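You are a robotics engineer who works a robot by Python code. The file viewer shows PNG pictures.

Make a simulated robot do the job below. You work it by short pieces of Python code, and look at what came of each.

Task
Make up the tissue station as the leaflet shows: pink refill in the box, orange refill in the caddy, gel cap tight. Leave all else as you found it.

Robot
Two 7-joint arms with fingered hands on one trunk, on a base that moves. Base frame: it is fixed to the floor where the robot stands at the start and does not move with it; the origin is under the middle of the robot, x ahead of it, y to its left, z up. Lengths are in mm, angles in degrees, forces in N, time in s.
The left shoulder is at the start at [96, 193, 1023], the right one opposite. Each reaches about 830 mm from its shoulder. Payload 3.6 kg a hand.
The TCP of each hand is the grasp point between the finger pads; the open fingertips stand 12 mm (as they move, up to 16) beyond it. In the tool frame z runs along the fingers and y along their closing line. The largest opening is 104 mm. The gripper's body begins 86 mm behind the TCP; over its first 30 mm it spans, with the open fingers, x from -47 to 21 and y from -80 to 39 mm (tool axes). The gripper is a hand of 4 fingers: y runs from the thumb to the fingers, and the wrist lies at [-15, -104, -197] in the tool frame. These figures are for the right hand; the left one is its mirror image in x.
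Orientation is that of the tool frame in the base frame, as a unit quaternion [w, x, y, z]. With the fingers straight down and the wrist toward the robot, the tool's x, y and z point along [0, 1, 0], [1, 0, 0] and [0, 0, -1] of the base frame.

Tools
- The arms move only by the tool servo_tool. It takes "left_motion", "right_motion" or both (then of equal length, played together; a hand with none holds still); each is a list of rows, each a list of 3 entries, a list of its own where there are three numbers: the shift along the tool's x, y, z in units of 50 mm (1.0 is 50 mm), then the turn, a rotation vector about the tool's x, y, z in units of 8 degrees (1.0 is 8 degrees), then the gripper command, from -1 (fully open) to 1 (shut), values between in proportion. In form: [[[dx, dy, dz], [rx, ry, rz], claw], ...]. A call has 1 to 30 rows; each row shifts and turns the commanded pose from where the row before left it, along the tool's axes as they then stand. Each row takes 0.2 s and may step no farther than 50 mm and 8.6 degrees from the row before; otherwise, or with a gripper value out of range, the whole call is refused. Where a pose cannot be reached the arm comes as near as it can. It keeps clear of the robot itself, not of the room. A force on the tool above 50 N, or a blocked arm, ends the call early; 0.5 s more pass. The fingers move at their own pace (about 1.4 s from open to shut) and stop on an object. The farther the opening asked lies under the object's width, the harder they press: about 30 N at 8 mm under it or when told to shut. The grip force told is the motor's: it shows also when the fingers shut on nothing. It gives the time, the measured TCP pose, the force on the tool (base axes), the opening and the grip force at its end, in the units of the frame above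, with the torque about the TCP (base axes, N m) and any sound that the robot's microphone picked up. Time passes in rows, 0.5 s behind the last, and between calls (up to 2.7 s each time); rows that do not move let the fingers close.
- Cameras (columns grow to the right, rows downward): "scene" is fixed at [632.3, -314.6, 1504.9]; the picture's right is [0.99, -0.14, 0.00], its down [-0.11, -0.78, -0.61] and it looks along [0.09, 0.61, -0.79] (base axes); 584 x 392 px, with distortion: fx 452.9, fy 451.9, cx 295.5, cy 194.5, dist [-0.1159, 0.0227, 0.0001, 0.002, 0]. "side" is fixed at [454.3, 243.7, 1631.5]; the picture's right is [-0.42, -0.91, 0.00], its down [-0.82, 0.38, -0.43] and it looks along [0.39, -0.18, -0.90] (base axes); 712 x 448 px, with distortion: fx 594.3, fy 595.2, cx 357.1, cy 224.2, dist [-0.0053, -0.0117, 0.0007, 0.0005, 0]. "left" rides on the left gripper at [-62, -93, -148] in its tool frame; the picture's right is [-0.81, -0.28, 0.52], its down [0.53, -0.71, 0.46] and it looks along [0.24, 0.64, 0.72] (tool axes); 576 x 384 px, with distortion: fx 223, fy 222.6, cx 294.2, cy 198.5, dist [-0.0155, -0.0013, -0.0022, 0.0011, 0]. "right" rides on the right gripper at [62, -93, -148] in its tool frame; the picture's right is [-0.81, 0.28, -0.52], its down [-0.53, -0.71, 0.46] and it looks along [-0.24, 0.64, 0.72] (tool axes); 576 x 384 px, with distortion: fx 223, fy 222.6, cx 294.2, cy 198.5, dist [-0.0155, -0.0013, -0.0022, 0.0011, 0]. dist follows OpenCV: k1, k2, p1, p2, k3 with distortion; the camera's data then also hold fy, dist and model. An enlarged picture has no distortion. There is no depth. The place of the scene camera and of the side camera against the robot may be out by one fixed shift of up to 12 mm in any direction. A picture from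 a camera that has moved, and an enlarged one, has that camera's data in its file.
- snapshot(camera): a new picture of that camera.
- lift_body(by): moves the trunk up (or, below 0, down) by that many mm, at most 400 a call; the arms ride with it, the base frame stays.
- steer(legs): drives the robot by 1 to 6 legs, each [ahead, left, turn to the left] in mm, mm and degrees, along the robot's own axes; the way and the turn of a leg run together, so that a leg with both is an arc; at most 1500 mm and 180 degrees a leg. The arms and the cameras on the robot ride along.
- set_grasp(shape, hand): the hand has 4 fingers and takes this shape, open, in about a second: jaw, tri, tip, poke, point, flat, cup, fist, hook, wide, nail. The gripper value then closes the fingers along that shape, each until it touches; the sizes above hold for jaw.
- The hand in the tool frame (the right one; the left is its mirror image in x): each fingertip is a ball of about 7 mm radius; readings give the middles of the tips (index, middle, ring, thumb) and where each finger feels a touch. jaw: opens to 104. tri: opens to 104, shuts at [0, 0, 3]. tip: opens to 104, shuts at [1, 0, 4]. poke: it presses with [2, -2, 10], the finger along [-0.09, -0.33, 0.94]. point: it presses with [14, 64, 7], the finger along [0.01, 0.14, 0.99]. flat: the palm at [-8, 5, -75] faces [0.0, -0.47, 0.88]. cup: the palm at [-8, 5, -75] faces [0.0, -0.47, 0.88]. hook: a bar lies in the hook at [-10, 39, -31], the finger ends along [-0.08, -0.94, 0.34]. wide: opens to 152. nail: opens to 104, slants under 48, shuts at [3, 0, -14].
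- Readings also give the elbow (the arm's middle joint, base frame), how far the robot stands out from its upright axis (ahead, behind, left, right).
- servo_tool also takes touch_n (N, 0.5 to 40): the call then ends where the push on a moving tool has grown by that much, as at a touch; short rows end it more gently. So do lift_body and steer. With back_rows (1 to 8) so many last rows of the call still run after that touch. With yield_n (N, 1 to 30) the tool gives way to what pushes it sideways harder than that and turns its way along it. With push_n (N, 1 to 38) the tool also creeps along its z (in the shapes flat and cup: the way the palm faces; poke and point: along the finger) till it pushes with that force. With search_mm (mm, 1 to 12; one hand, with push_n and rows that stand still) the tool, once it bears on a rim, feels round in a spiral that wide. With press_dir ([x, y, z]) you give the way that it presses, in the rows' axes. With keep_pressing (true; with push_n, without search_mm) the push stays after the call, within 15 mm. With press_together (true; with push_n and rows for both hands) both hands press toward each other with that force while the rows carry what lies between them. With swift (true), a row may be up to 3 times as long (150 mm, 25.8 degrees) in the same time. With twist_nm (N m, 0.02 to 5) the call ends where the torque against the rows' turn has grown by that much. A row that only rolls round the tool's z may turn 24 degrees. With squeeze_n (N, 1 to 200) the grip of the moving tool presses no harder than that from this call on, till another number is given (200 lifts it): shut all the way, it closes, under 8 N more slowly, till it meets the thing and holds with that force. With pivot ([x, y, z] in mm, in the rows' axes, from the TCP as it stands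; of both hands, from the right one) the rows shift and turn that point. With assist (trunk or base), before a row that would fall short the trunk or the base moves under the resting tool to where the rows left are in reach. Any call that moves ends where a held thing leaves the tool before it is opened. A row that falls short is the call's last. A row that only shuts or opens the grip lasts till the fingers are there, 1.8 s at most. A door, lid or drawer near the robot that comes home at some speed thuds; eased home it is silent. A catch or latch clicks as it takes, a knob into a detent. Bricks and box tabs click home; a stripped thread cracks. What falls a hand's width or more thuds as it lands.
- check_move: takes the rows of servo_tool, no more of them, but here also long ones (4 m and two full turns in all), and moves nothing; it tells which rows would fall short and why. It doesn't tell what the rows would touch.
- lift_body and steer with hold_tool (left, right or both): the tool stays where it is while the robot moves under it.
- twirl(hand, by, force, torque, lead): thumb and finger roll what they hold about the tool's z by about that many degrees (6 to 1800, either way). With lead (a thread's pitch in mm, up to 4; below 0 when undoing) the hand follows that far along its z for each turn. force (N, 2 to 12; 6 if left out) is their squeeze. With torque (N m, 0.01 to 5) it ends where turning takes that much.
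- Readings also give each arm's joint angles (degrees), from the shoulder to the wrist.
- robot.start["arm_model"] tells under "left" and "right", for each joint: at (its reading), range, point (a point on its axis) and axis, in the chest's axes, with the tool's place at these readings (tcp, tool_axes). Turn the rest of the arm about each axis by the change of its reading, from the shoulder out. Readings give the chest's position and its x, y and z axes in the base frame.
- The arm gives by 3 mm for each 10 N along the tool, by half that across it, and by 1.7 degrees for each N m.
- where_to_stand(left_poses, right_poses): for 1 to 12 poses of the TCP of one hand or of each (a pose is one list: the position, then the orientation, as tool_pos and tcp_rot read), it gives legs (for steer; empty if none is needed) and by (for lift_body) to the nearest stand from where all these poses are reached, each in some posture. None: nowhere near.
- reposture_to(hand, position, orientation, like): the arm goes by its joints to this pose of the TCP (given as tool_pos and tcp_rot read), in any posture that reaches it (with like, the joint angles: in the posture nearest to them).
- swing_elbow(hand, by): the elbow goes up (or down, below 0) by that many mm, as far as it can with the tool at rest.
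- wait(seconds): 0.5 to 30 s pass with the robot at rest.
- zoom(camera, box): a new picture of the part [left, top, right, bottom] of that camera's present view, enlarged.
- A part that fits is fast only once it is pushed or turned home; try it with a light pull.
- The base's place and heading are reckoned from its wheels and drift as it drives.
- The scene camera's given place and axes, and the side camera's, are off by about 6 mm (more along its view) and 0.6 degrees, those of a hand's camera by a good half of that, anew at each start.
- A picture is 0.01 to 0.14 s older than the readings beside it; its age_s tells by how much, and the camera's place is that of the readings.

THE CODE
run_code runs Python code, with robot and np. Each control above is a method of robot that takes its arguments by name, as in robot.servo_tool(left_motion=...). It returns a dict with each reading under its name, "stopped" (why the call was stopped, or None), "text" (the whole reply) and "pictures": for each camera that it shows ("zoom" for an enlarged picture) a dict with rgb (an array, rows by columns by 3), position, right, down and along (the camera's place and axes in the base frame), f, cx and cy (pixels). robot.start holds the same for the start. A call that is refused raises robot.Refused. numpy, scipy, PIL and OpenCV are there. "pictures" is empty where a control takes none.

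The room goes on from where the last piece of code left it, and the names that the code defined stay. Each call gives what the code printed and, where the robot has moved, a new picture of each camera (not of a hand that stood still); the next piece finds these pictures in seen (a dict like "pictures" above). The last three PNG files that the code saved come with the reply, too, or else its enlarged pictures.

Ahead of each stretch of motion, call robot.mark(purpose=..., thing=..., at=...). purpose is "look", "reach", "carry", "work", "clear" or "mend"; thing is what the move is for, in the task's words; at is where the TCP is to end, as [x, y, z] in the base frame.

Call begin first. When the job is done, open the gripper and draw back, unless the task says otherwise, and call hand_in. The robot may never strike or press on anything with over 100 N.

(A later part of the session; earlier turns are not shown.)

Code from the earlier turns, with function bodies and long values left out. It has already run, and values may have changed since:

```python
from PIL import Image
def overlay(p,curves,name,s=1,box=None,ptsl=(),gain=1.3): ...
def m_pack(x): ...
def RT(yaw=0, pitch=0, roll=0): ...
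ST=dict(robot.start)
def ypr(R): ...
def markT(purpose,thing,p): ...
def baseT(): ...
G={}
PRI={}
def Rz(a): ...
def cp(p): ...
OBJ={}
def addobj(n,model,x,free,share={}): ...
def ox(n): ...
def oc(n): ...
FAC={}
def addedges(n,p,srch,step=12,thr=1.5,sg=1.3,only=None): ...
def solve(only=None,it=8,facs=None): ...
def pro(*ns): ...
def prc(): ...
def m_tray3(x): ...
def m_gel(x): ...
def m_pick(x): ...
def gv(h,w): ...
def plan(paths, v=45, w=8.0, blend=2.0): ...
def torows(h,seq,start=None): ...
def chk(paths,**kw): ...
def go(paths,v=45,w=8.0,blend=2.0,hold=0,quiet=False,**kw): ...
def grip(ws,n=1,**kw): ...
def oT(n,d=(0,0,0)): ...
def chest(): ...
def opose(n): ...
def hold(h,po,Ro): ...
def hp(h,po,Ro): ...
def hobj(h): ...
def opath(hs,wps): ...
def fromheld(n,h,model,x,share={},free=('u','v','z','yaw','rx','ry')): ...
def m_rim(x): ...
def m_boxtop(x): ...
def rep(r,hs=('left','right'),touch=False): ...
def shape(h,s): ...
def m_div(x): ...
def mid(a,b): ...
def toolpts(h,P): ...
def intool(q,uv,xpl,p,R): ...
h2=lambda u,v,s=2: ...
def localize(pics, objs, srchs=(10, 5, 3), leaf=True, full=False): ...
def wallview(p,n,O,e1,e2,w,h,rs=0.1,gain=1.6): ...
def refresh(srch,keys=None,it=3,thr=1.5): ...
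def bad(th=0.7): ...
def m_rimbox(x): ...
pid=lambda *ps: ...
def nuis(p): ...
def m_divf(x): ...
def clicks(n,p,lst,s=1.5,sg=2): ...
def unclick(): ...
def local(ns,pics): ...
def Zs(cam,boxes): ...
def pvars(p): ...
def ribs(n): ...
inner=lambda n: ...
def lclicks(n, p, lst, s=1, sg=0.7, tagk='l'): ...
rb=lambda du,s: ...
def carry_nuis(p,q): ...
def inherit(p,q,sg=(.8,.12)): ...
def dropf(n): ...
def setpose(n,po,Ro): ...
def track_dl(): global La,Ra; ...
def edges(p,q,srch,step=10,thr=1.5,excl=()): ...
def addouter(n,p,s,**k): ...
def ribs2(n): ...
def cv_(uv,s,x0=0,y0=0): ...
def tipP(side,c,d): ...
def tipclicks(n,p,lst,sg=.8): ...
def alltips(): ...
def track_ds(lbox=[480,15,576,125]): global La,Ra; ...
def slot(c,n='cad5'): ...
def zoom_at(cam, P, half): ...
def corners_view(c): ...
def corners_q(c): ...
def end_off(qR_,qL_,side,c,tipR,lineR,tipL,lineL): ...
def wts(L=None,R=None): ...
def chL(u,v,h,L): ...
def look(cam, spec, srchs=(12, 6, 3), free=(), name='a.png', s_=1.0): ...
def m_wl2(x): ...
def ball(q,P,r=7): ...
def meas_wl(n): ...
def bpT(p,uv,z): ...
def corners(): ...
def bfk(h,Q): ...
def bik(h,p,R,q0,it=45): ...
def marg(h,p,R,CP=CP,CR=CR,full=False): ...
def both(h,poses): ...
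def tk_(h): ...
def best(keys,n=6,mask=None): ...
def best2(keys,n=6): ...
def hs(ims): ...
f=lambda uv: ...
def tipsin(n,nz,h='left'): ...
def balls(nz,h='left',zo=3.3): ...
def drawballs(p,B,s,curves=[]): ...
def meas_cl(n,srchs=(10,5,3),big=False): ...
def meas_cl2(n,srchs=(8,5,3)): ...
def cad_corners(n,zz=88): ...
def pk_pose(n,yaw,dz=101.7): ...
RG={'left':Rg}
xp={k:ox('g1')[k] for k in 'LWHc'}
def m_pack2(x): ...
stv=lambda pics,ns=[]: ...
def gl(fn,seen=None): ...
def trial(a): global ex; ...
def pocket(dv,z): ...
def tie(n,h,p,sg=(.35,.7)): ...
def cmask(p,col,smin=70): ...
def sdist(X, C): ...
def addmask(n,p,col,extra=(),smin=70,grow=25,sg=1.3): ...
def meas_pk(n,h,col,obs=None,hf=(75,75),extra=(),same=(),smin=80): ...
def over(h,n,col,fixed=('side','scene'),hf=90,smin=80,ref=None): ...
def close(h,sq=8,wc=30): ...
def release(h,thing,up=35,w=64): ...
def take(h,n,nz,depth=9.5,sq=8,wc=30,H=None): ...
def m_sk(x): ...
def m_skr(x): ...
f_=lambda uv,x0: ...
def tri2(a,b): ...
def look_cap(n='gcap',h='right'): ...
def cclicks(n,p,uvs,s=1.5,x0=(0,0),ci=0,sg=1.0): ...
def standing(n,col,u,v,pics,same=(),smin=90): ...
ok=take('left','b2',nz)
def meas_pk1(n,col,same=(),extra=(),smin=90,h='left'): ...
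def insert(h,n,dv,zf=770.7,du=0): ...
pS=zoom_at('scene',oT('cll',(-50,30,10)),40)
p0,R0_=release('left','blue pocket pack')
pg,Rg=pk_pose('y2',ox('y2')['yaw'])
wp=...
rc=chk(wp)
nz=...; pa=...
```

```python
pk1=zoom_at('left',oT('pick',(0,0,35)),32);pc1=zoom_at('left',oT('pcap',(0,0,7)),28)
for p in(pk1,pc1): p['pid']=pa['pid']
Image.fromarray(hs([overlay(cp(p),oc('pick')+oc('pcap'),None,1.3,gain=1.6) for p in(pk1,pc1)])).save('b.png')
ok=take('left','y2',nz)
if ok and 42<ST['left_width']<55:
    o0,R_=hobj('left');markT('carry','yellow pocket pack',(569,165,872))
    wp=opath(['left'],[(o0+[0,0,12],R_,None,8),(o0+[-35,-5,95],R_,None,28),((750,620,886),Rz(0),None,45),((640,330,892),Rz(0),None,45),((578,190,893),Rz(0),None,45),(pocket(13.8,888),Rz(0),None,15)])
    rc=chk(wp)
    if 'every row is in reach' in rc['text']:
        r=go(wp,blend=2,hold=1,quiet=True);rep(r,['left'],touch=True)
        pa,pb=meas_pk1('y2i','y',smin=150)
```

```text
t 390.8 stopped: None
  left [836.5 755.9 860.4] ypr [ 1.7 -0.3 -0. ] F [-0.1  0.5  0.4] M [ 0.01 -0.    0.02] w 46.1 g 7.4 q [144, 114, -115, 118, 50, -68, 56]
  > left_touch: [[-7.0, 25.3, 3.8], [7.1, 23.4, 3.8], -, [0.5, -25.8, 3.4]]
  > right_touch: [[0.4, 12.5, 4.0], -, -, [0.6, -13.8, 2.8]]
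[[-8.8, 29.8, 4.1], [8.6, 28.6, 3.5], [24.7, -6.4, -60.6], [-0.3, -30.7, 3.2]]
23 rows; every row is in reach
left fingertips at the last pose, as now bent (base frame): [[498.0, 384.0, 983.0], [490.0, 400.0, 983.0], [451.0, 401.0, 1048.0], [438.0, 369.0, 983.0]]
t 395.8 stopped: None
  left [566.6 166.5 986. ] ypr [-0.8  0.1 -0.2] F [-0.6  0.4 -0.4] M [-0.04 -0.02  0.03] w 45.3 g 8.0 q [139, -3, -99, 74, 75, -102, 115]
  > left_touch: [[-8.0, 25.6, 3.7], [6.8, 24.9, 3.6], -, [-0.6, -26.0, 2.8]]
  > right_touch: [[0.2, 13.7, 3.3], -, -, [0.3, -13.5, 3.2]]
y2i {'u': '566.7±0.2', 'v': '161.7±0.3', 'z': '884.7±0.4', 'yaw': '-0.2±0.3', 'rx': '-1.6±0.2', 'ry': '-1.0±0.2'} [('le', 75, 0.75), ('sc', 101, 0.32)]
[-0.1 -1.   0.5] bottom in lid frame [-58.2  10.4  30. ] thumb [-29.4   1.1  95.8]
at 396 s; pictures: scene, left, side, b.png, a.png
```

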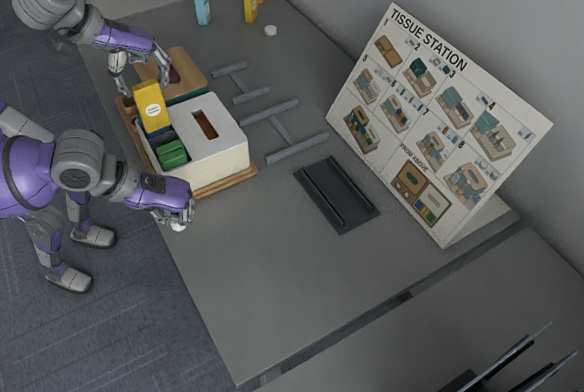

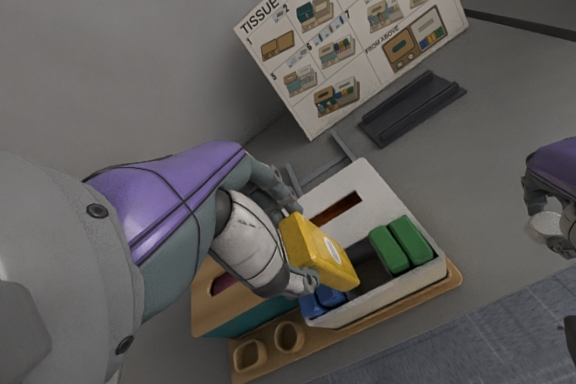

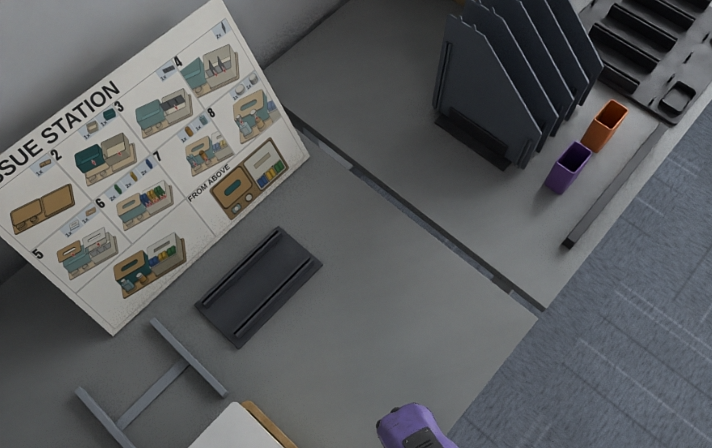

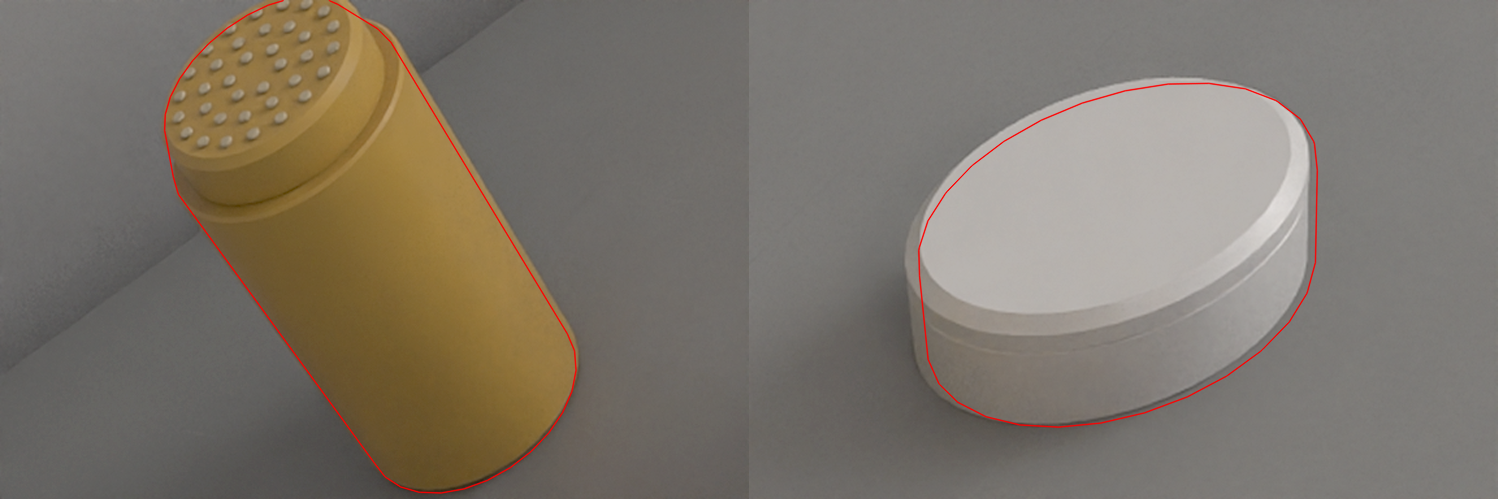

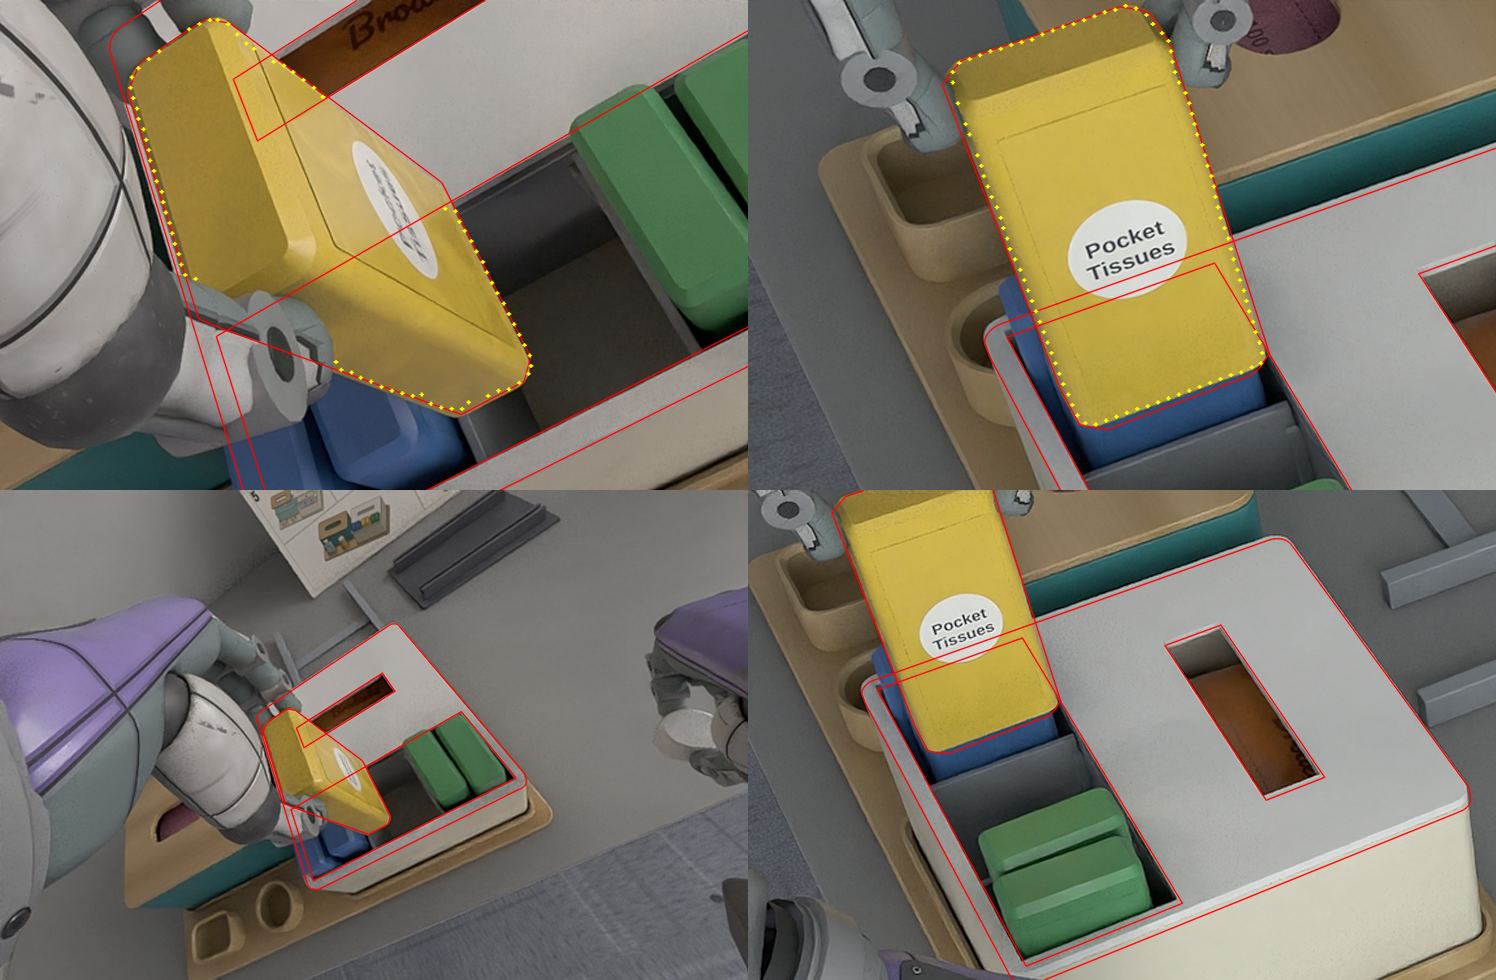

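```python
ft=insert('left','y2i',13.6,du=-0.5)
if ft[2]<776:
    p0,R0_=release('left','yellow pocket pack')
    pg,Rg=pk_pose('y1',ox('y1')['yaw']);RG['left']=Rg;markT('reach','yellow pocket pack',pg)
    wp={'left':[(p0+[0,0,36],R0_,None,15),((760,380,925),RT(15),None,45),(pg+[-30,-25,50],Rg,66,45),(pg+[-2,-1,25],Rg,66,18)]}
    rc=chk(wp)
    if 'every row is in reach' in rc['text']:
        r=go(wp,blend=1.5)
        pa=zoom_at('left',oT('y1',(0,0,60)),80);pa2=zoom_at('left',oT('pcap',(0,0,7)),45);pa3=zoom_at('left',oT('pick',(0,0,35)),50)
        for p in(pa2,pa3): p['pid']=pa['pid']
        for s in(8,4): addedges('pcap',pc1,s);addedges('pick',pk1,s);solve(local(['pcap','pick'],[]),it=3)
        for g in(30,14,6):
            addmask('y1',pa,'y',(),120,g);addedges('pcap',pa2,max(3,g//2));solve(local([] if g>10 else ['y1','pcap'],[pa]),it=4)
        nz=nuis(pa);pro('y1','pcap','pick');print(nz.round(1),tipsin('y1',nz))
        Image.fromarray(hs([drawballs(p,balls(nz),1.1,oc('y1')+oc('pcap')+oc('pick')) for p in(pa,pa2,pa3)])).save('b.png')
```

```text
t 401.9 stopped: stopped in row 26 (left hand): the force on the tool changed by as much as was asked; the commanded pose now l
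  left [570.7 168.5 874.4] ypr [-0.2 -0.9  1.5] F [-0.5  0.   0.6] M [-0.02 -0.   -0.01] w 43.4 g 7.8 q [122, -3, -97, 72, 60, -102, 116]
foot [-55.8  15.3 773. ]
20 rows; every row is in reach
left fingertips at the last pose, as now bent (base frame): [[708.0, 992.0, 881.0], [693.0, 1000.0, 881.0], [658.0, 966.0, 941.0], [665.0, 926.0, 882.0]]
t 407.7 stopped: None
  left [994.  615.1 886.4] ypr [39.2  0.1  0.1] F [-0.1  0.   0.4] M [-0.01 -0.01  0.  ] w 67.4 g 0.0 q [129, 60, -109, 66, 61, -80, 94]
y1 {'u': '996.1±0.1', 'v': '616.2±0.0', 'yaw': '38.9±0.2', 'H': '105.2±0.1', 'z': '757.6±1.9'} [('sc', 34, 0.91), ('ri', 30, 0.47), ('le', 19, 0.89), ('le', 108, 1.0), ('le', 75, 0.79)]
pcap {'u': '1012.6±0.1', 'v': '522.0±0.0', 'R': '17.7±0.1', 'H': '14.6±0.1', 'z': '757.6±1.9'} [('sc', 15, 0.73), ('sc', 17, 0.41), ('le', 9, 0.89), ('ri', 12, 1.0), ('ri', 10, 1.0), ('le', 71, 0.83), ('le', 31, 0.55)]
pick {'u': '1067.3±0.1', 'v': '700.8±0.0', 'R': '18.2±0.0', 'H': '61.9±0.4', 'Rn': '14.7±0.3', 'Hn': '8.1±0.5', 'z': '757.6±1.9'} [('sc', 17, 0.29), ('ri', 20, 0.6), ('le', 77, 0.97)]
[ 0.5 -0.3  0.9] [array([ 38.5,  -7.9, 122.7]), array([ 38.5,   9.1, 122. ]), array([ -9.1,  24.7, 181.3]), array([-4.210e+01,  1.000e-01,  1.234e+02])]
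at 408 s; pictures: scene, left, side, b.png
```

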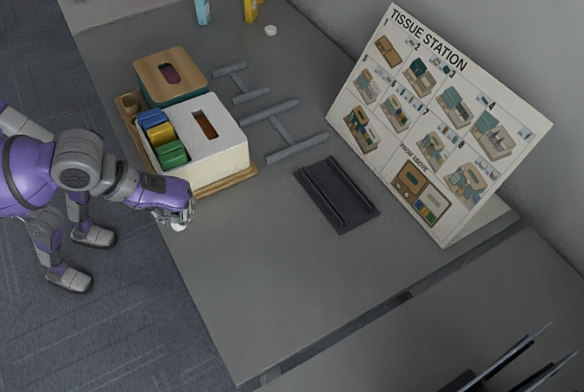

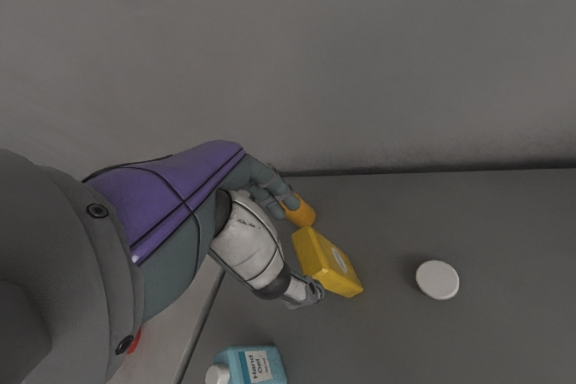

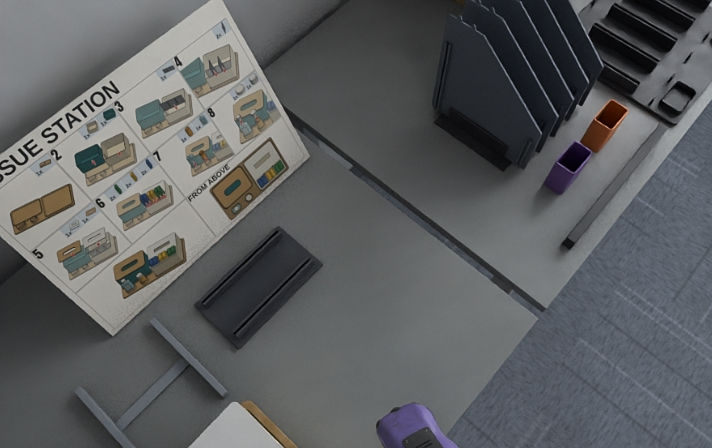

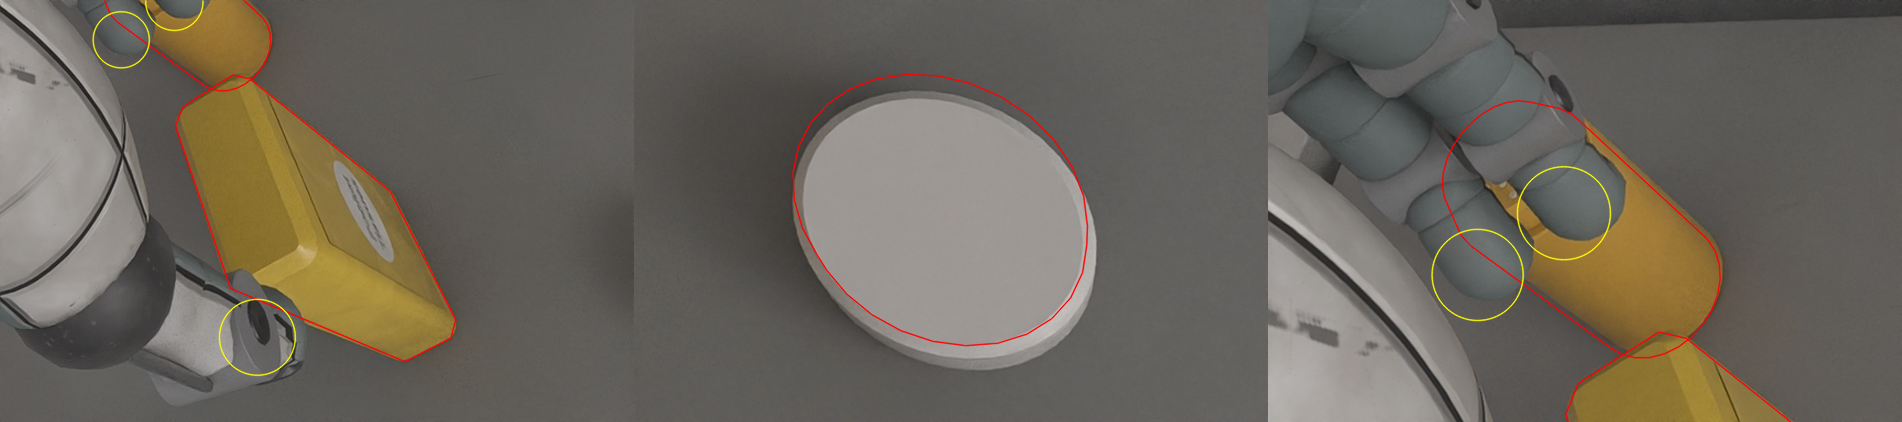

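```python
def relfit(n,h,col,model,x,hf=80,smin=120,zc=60,free=('u','v','yaw'),edges_=False):
    # the thing's pose as this hand's camera alone gives it (no correction of the hand's pose)
    m=n+'_r%d'%len(OBJ);addobj(m,model,x,list(free)+['z']);PRI[m+'.z']=(x['z'],1.0)
    p=zoom_at(h,oT(m,(0,0,zc)),hf)
    for g in(36,16,6):
        if edges_: addedges(m,p,max(3,g//2))
        else: addmask(m,p,col,(),smin,g)
        solve(local([m],[]),it=5)
    pro(m);print('offset',(oT(m)-np.array([x['u'],x['v'],x['z']])).round(1),tipsin(m,np.zeros(3),h))
    Image.fromarray(drawballs(p,balls(np.zeros(3),h),1.4,oc(m))).save('b.png');return m
m=relfit('y1','left','y',m_pack,ox('y1'))
```

```text
y1_r62 {'u': '995.6±0.1', 'v': '615.1±0.2', 'yaw': '38.4±0.2', 'z': '759.1±0.4'} [('le', 74, 0.93)]
offset [-0.5 -1.1  1.4] [array([ 39.4,  -6.4, 120.3]), array([ 39.2,  10.6, 119.6]), array([ -8.5,  25.7, 178.9]), array([-41.4,   0.8, 121. ])]
at 408 s; pictures: b.png
```

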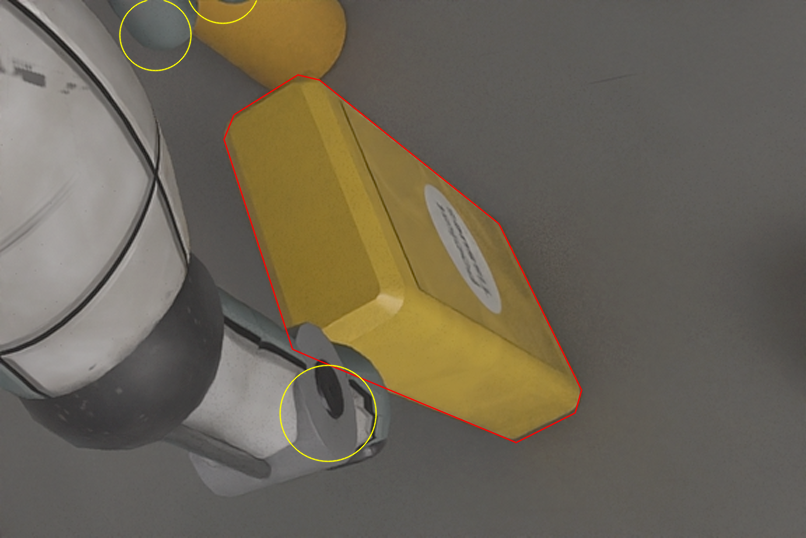

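```python
nzz=Rg@np.array([-1.8,0.8,0])
ok=take('left',m,nzz)
if ok and 42<ST['left_width']<55:
    o0,R_=hobj('left');markT('carry','yellow pocket pack',(569,139,872))
    wp=opath(['left'],[(o0+[0,0,12],R_,None,8),(o0+[-25,-40,90],Rz(34),None,28),((860,470,886),Rz(22),None,45),((680,250,892),Rz(6),None,45),((582,152,893),Rz(0),None,45),(pocket(-11,889),Rz(0),None,15)])
    rc=chk(wp)
    if 'every row is in reach' in rc['text']:
        r=go(wp,blend=2,hold=1,quiet=True);rep(r,['left'],touch=True)
        addobj('y2f',m_pack,dict(xp,u=569,v=166.5,z=770.7,yaw=0,rx=0,ry=0),[]);OBJ['y2f']['var'].pop('z')
        pa,pb=meas_pk1('y1i','y',smin=150,same=['y2f'],extra=['y2f'])
```

```text
t 410.4 stopped: None
  left [994.1 615.1 860.1] ypr [39.8  0.1  0. ] F [ 0.8 -0.4  0.2] M [-0.03  0.01  0.01] w 44.0 g 7.5 q [126, 59, -108, 64, 60, -78, 96]
  > left_touch: [[-7.1, 24.0, 4.8], [8.5, 25.1, 4.4], -, [-0.1, -25.7, 3.6]]
  > right_touch: [[0.5, 14.3, 4.6], -, -, [-0.3, -12.7, 3.0]]
[[-9.5, 28.8, 3.9], [8.8, 30.0, 4.1], [24.8, -7.2, -60.2], [0.0, -32.1, 3.8]]
21 rows; every row is in reach
left fingertips at the last pose, as now bent (base frame): [[510.0, 361.0, 987.0], [502.0, 377.0, 987.0], [463.0, 376.0, 1051.0], [451.0, 343.0, 988.0]]
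t 415.3 stopped: None
  left [569.7 140.4 991.2] ypr [ 1.5 -0.2 -0.1] F [ 0.4 -0.1  0.2] M [ 0.01 -0.02  0.01] w 43.7 g 8.2 q [137, -9, -98, 61, 74, -102, 110]
  > left_touch: [[-6.9, 24.3, 4.4], [8.1, 25.6, 3.5], -, [0.4, -26.3, 2.9]]
  > right_touch: [[-0.2, 14.3, 4.1], -, -, [0.9, -13.0, 3.2]]
y1i {'u': '570.0±0.2', 'v': '137.9±0.4', 'z': '890.1±0.5', 'yaw': '0.4±0.4', 'rx': '-1.8±0.3', 'ry': '-1.7±0.2'} [('le', 35, 0.86), ('sc', 68, 0.47)]
[-0.5  0.4  0.3] bottom in lid frame [-55.  -13.5  35.4] thumb [-29.7   0.2  96.4]
at 415 s; pictures: scene, left, side, a.png
```

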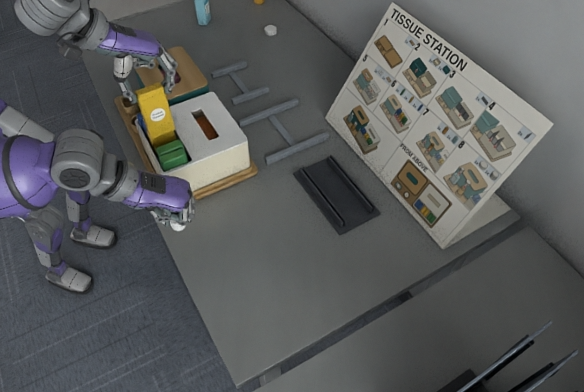

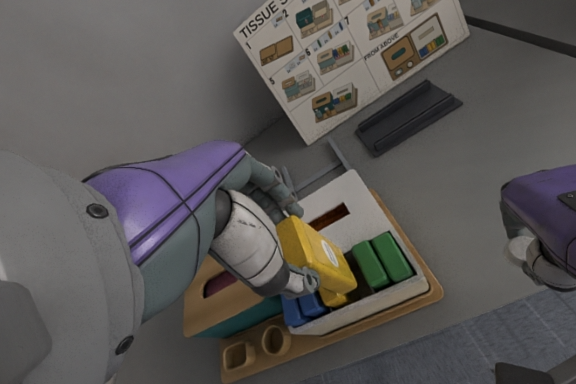

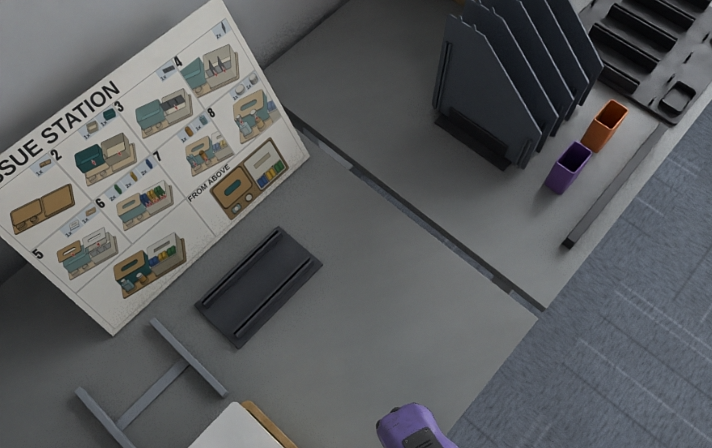

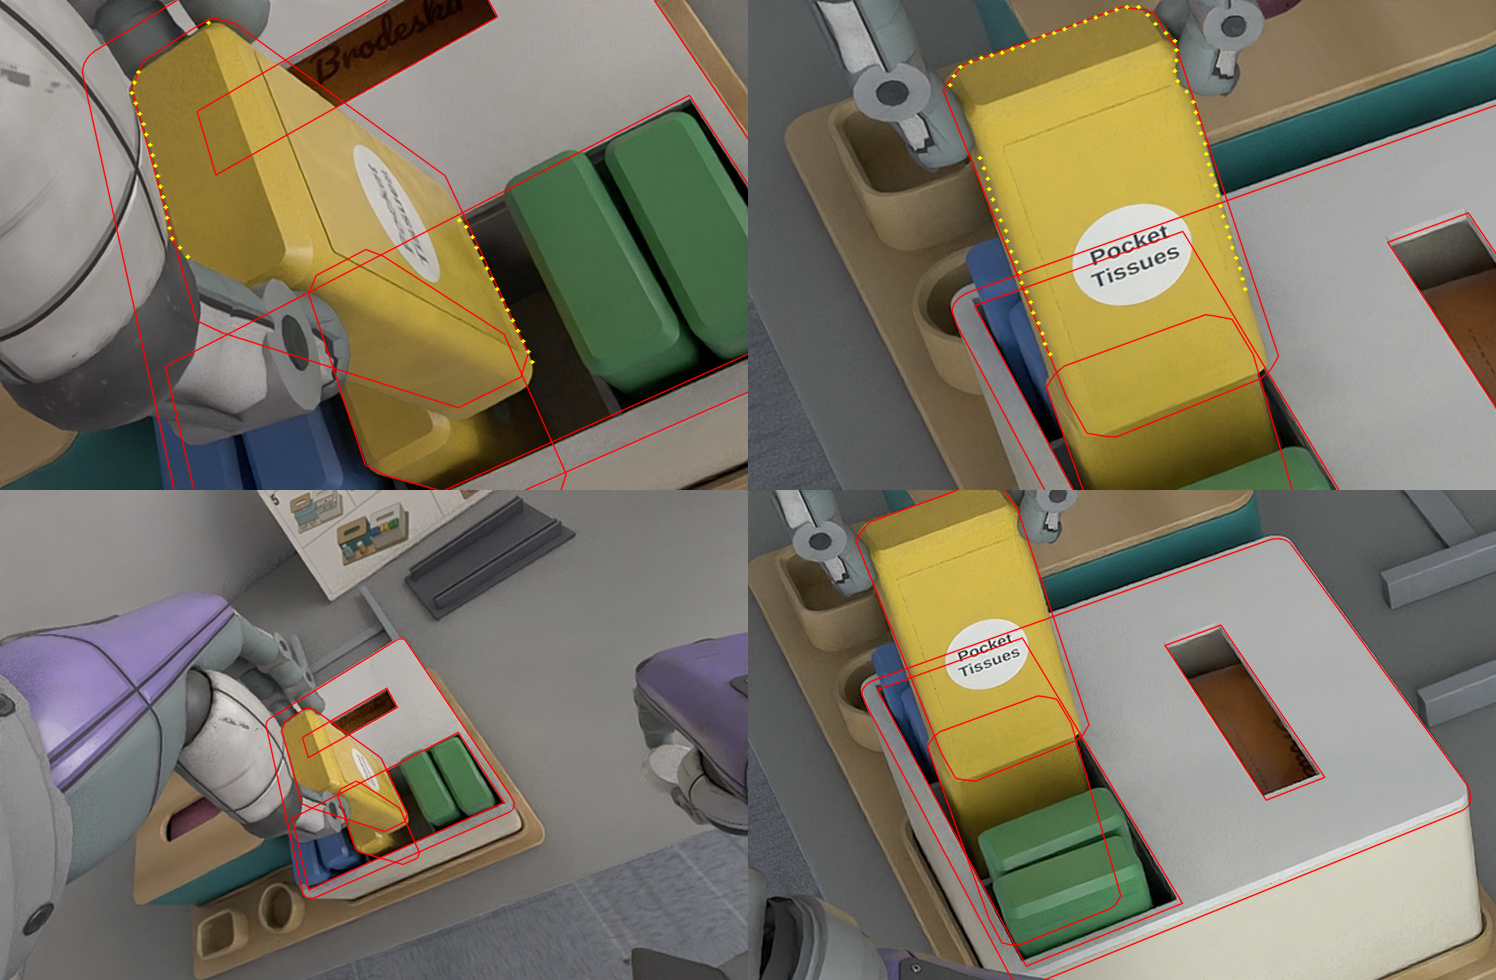

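```python
G['y1i.u']-=2.2;G['y1i.ry']+=1.2
ft=insert('left','y1i',-12.3,du=-0.5)
pa=zoom_at('left',oT('cll',(-50,0,10)),110);pS=zoom_at('scene',oT('cll',(-50,0,10)),48)
Image.fromarray(hs([overlay(cp(p),[],None,1.3) for p in(pa,pS)])).save('a.png')
c=chL(*baseT(),85)
for p,R in [(oT('gel',(0,0,78)),RT(47.4)),(oT('gel',(0,0,78)),RT(-132.6)),((550,397.5,850),RT(-90)),((550,397.5,880),RT(-90)),((550,397.5,850),RT(90)),(oT('pick',(0,0,55)),RT(0)),(oT('pick',(0,0,55)),RT(-30)),((550,314.6,830),RT(-90)),((550,314.6,830),RT(-70)),(oT('pcap',(0,0,15)),RT(-20))]:
    m_,Q,P=marg('left',p,R,c[0][None],c[1][None],True);print(np.round(p),ypr(R)[0].round(),m_.round(),Q.round(),(c[0]+c[1]@P[0,3]).round())
```

```text
t 421.5 stopped: stopped in row 27 (left hand): the force on the tool changed by as much as was asked; the commanded pose now l
  left [572.  138.3 872.5] ypr [ 1.  -0.2  1.6] F [-0.2 -0.4  0.3] M [-0.02 -0.03  0.03] w 44.4 g 8.2 q [120, -10, -98, 59, 59, -99, 112]
foot [-55.  -12.5 771.3]
[866. 680. 836.] 47.0 [15.] [[  71.   80.  -45.  105.   46. -100.  111.]] [ 640.  863. 1057.]
[866. 680. 836.] -133.0 [14.] [[  94.   71.  -61.   49.  116. -101. -111.]] [ 667.  814. 1057.]
[550. 398. 850.] -90.0 [10.] [[ 74.  56. -49. 139.  56. -74.  25.]] [658. 765. 971.]
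[550. 398. 880.] -90.0 [9.] [[ 81.  56. -51. 140.  62. -75.  27.]] [669. 758. 992.]
[550. 398. 850.] 90.0 [-99.] [[  63.  -22.    1.  102. -109. -114.   79.]] [431. 482. 871.]
[1067.  701.  813.] -0.0 [23.] [[ 85.  56. -25.  38.  43. -57.  15.]] [ 676.  757. 1013.]
[1067.  701.  813.] -30.0 [-12.] [[ 96.  54. -23.  19.  64. -57. -38.]] [ 687.  739. 1041.]
[550. 315. 830.] -90.0 [25.] [[ 81.  41. -58. 124.  51. -74.  24.]] [657. 682. 949.]
[550. 315. 830.] -70.0 [21.] [[ 86.  39. -66. 128.  38. -83.  51.]] [662. 665. 959.]
[1013.  522.  773.] -20.0 [38.] [[ 81.  47. -31.  53.  43. -57.  17.]] [669. 716. 974.]
at 421 s; pictures: scene, left, side, a.png
```

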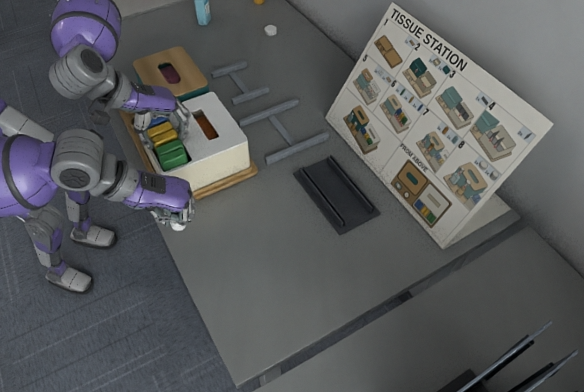

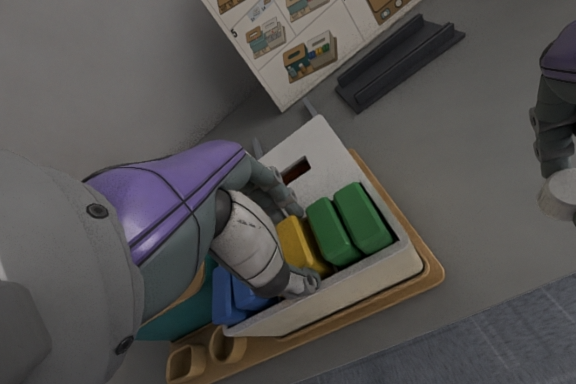

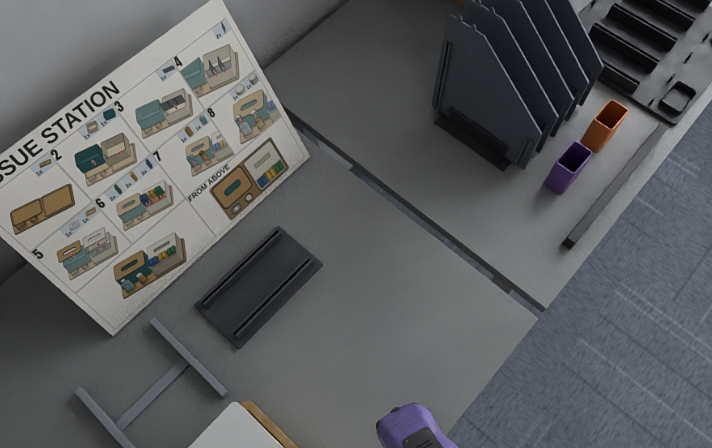

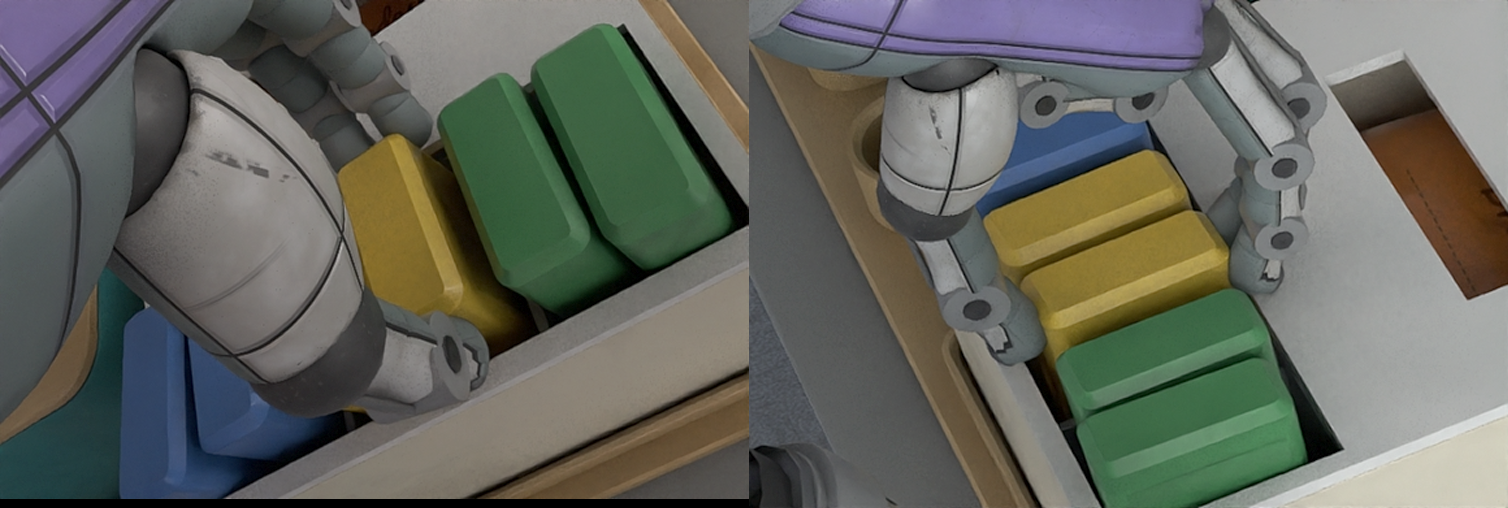

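```python
print('wall foot',bpT(pa3,((1700-1268)/1.1,22/1.1),757.6).round(),bpT(pa3,((1890-1268)/1.1,17/1.1),757.6).round())
p0,R0_=release('left','yellow pocket pack')
Rg=RT(8);RG['left']=Rg;pg=oT('pick',(0,0,50+6.5));markT('reach','toothpick holder',pg)
wp={'left':[(p0+[0,0,36],R0_,None,15),((800,380,925),RT(3),None,45),(pg+[-45,-45,65],Rg,54,45),(pg+[-3,-1,40],Rg,50,18)]}
rc=chk(wp)
if 'every row is in reach' in rc['text']:
    r=go(wp,blend=1.5)
    x=ox('pick');m=relfit('pick','left','o',m_pick,x,hf=70,smin=130,zc=40,free=('u','v'))
```

```text
wall foot [1147.  712.  758.] [1145.  655.  758.]
24 rows; every row is in reach
left fingertips at the last pose, as now bent (base frame): [[751.0, 1080.0, 851.0], [742.0, 1095.0, 851.0], [694.0, 1085.0, 911.0], [678.0, 1046.0, 852.0]]
t 428.2 stopped: None
  left [1062.9  701.2  854.1] ypr [ 8.1 -0.   0. ] F [-0.2  0.4  0.6] M [-0.01 -0.02  0.01] w 50.4 g 0.0 q [118, 66, -100, 46, 74, -49, 41]
pick_r65 {'u': '1061.3±0.2', 'v': '700.6±0.1', 'z': '757.6±0.3'} [('le', 70, 0.8)]
offset [-6.  -0.3 -0. ] [array([34.4, -3.9, 89.1]), array([32.3, 14.4, 89. ]), array([ -9.4,  24.3, 148.7]), array([-31.3,  -3.9,  90.4])]
at 428 s; pictures: scene, left, side, b.png
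```

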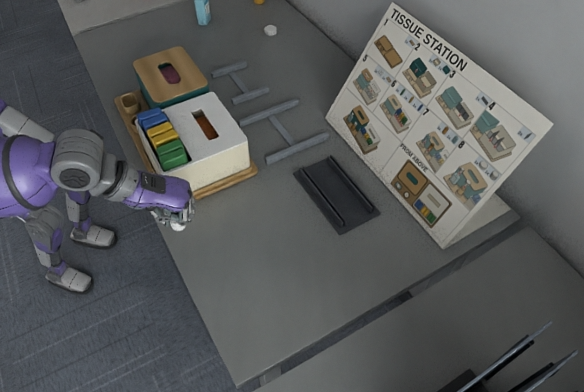

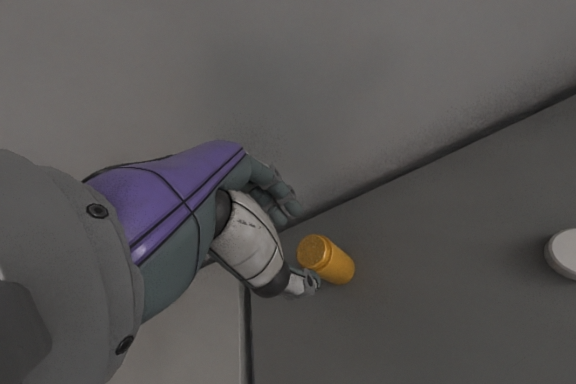

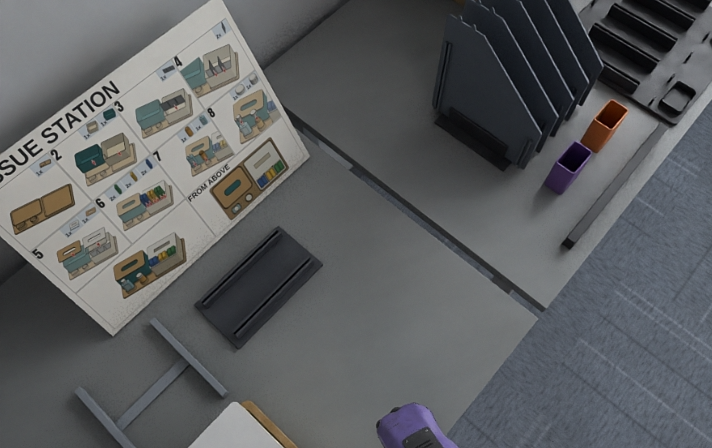

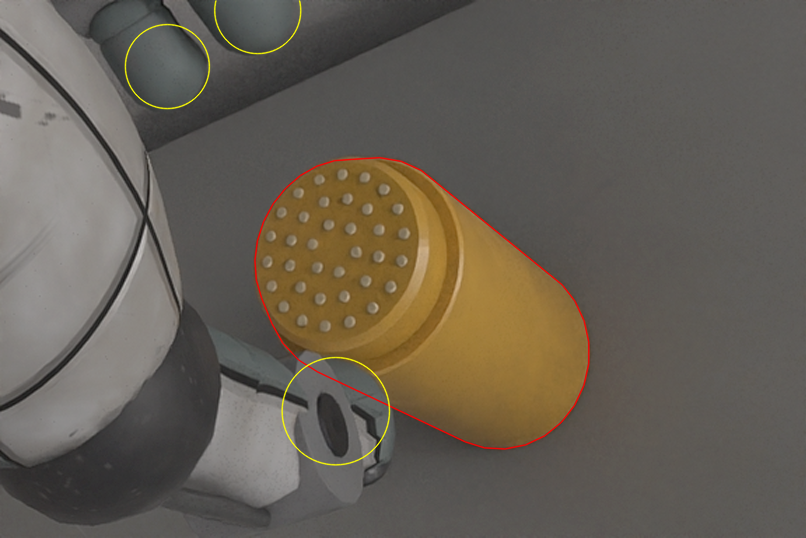

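```python
ok=take('left',m,np.zeros(3),depth=12,sq=9,wc=15,H=62)
xk={k:ox('pick')[k] for k in('R','H','Rn','Hn')}
def meas_sk(n,model,x,col,smin,zc,edges_=False,tz=True,h='left',sk_='skp',free=('u','v','z','rx','ry')):
    fromheld(n,h,model,x,free=free);c=oT(n,(0,0,zc))
    pa=zoom_at(h,c-[0,0,10],85);pa2=zoom_at(h,(600,290,850),250);pa2['pid']=pa['pid']
    pb=zoom_at('scene',c,35)
    for s in (10,5,3): addedges('cll',pa2,s);addedges('wll',pa2,s);solve(local([],[pa]),it=3)
    tie(n,h,pa,(1,1))
    for g in (40,18,7):
        for p in(pa,pb):
            if edges_: addedges(n,p,max(3,g//2))
            else: addmask(n,p,col,(),smin,g)
        solve(local([n],[]),it=8)
    pro(n);print(nuis(pa).round(1),'foot to socket',(oT(n)-oT(sk_)).round(1))
    al=oc(n)+oc('cll')+oc('wll')+oc('skp')+oc('skg')
    Image.fromarray(np.vstack([hs([overlay(cp(p),al,None,1.3,gain=1.5,ptsl=[FAC[(n,id(p))]['X']] if 'X' in FAC.get((n,id(p)),{}) else [])[:490,:748] for p in ps_]) for ps_ in[(pa,pb),(pa2,zoom_at('right',c,80))]])).save('a.png');return pa,pb
if ok and 26<ST['left_width']<38:
    o0,R_=hobj('left');markT('carry','toothpick holder',(550,315,824));sp=oT('skp')
    wp=opath(['left'],[(o0+[0,0,12],R_,None,8),(o0+[-45,-45,90],Rz(-10),None,30),((850,530,880),Rz(-38),None,45),((640,380,880),Rz(-80),None,45),(sp+[-8,8,85],Rz(-96),None,35),(sp+[-3,0,40],Rz(-96),None,25),(sp+[-1,0,12],Rz(-96),None,14)])
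    rc=chk(wp)
    if 'every row is in reach' in rc['text']:
        r=go(wp,blend=2,hold=1,quiet=True);rep(r,['left'],touch=True)
        pa,pb=meas_sk('pk2',m_pick,xk,'o',165,30)
```

```text
t 431.5 stopped: None
  left [1061.1  700.6  815.4] ypr [ 8.1 -0.   0. ] F [-0.2 -0.4  0.2] M [ 0.   -0.02 -0.03] w 30.0 g 9.2 q [112, 64, -99, 43, 76, -44, 42]
  > left_touch: [[-7.1, 17.9, 3.6], [6.1, 15.3, 3.9], -, [-0.5, -18.5, 2.7]]
  > right_touch: [[0.5, 13.9, 4.2], -, -, [0.8, -12.9, 2.7]]
[[-8.3, 20.7, 3.6], [8.0, 20.6, 3.9], [25.1, -7.2, -60.2], [-0.3, -22.3, 2.5]]
25 rows; every row is in reach
left fingertips at the last pose, as now bent (base frame): [[394.0, 488.0, 854.0], [409.0, 495.0, 854.0], [413.0, 528.0, 918.0], [383.0, 531.0, 855.0]]
t 436.8 stopped: None
  left [549.1 315.6 858.2] ypr [-87.7  -0.2  -0.2] F [ 0.4 -0.4 -0.4] M [-0.04  0.01 -0.01] w 28.2 g 8.9 q [118, 46, -98, 125, 56, -54, 46]
  > left_touch: [[-6.7, 16.2, 4.5], [6.1, 16.4, 5.0], -, [1.3, -17.5, 3.0]]
  > right_touch: [[-0.3, 13.4, 3.3], -, -, [-0.5, -12.8, 2.9]]
pk2 {'u': '547.4±0.2', 'v': '316.9±0.2', 'z': '801.6±0.3', 'rx': '0.3±0.5', 'ry': '-0.7±0.3'} [('le', 37, 0.46), ('sc', 10, 0.5)]
[-3.4  0.7  0.7] foot to socket [-2.8  2.3 13.1]
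at 437 s; pictures: scene, left, side, a.png
```

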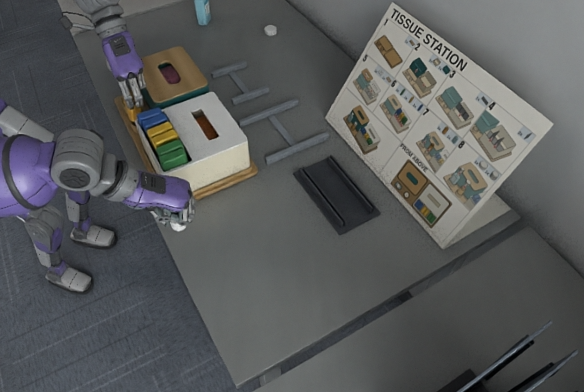

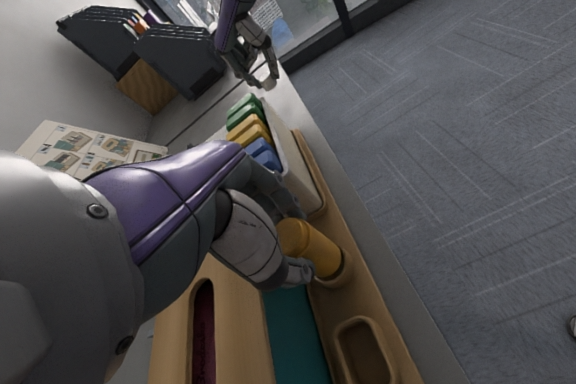

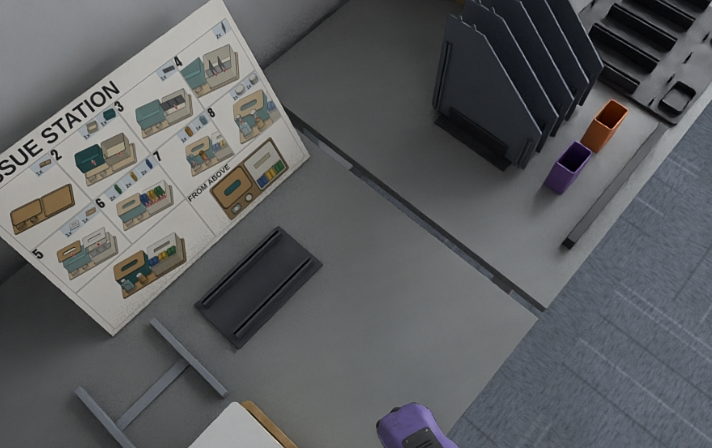

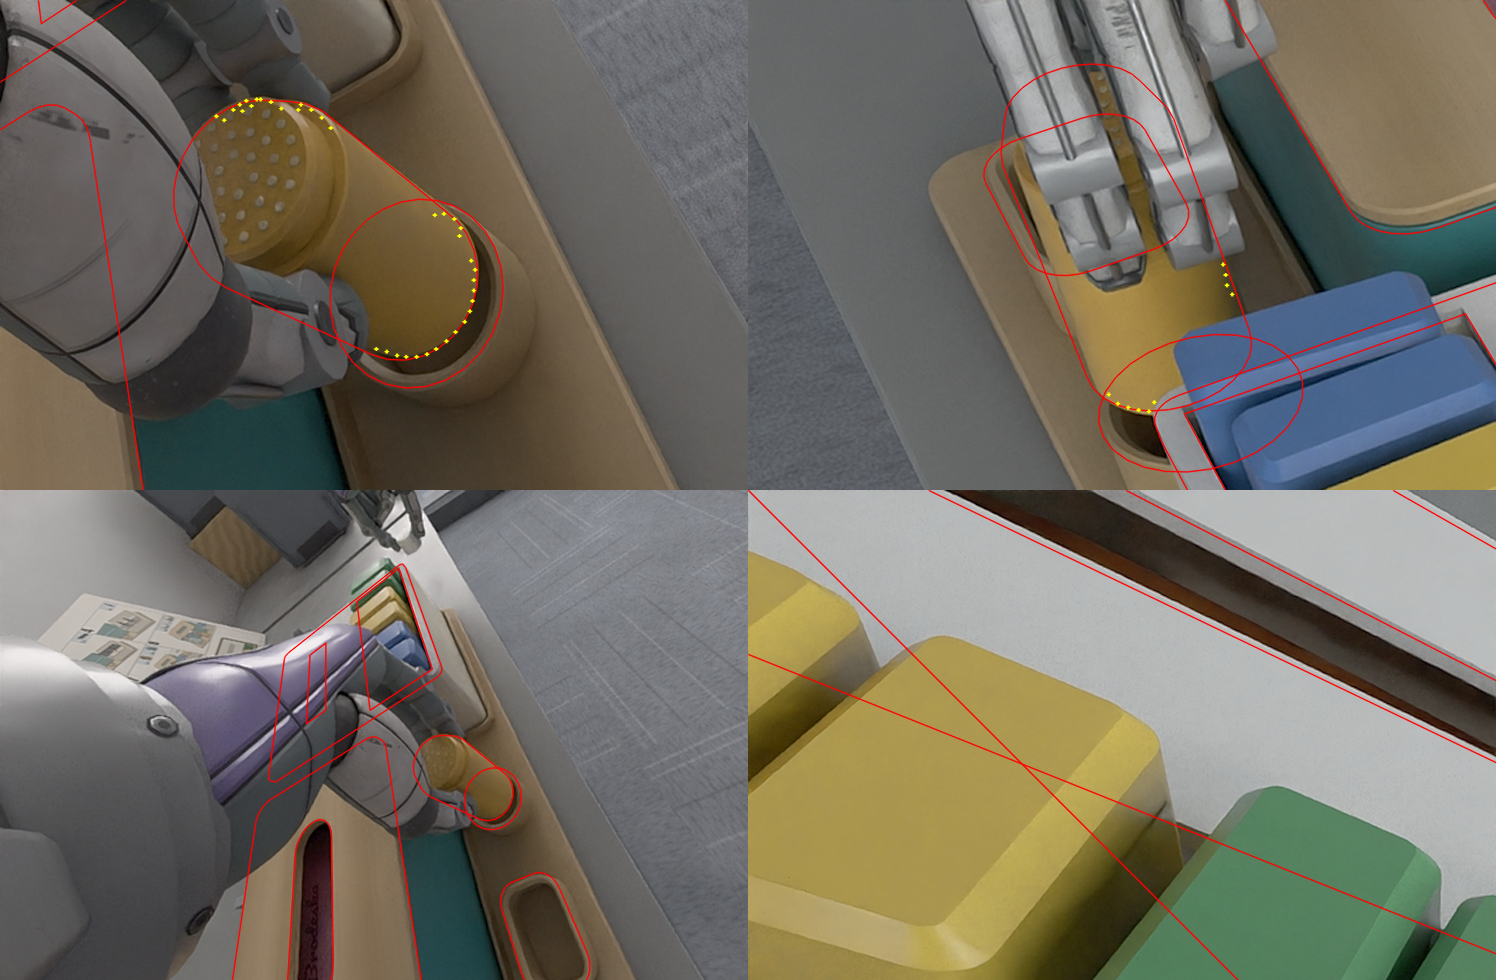

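```python
po,Ro=opose('pk2');hold('left',po,Ro);Rn=Rz(ox('pk2')['yaw']);sp=oT('skp')
r=go(opath(['left'],[(sp+[-.3,0,6],Rn,None,3),(sp+[-.3,0,-14],Rn,None,3.5),(sp+[-.3,0,-24],Rn,None,2.5)]),blend=0.5,quiet=True,touch_n=4);rep(r,['left'],touch=True)
print('foot',(hobj('left')[0]-sp).round(1))
pa=zoom_at('left',sp+[0,0,15],75);pS=zoom_at('scene',sp+[0,0,15],30);Image.fromarray(hs([overlay(cp(p),[],None,1.3,gain=1.5) for p in(pa,pS)])).save('a.png')
```

```text
t 438.7 stopped: stopped in row 7 (left hand): the force on the tool changed by as much as was asked; the commanded pose now li
  left [552.  310.9 844.1] ypr [-87.7  -1.   -0.4] F [ 0.3  1.  -0.8] M [ 0.06 -0.01  0.  ] w 28.6 g 9.3 q [117, 45, -99, 123, 55, -54, 46]
t 438.7 stopped: stopped in row 7 (left hand): the force on the tool changed by as much as was asked; the commanded pose now li
  left [552.  310.9 844.1] ypr [-87.7  -1.   -0.4] F [ 0.3  1.  -0.8] M [ 0.06 -0.01  0.  ] w 28.6 g 9.3 q [117, 45, -99, 123, 55, -54, 46]
  > left_touch: [[-6.9, 16.2, 3.9], [5.5, 16.0, 4.0], -, [-0.6, -17.3, 3.6]]
  > right_touch: [[0.9, 14.4, 4.1], -, -, [-0.3, -12.9, 3.4]]
foot [-0.  -1.7 -1. ]
at 439 s; pictures: scene, left, side, a.png
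```

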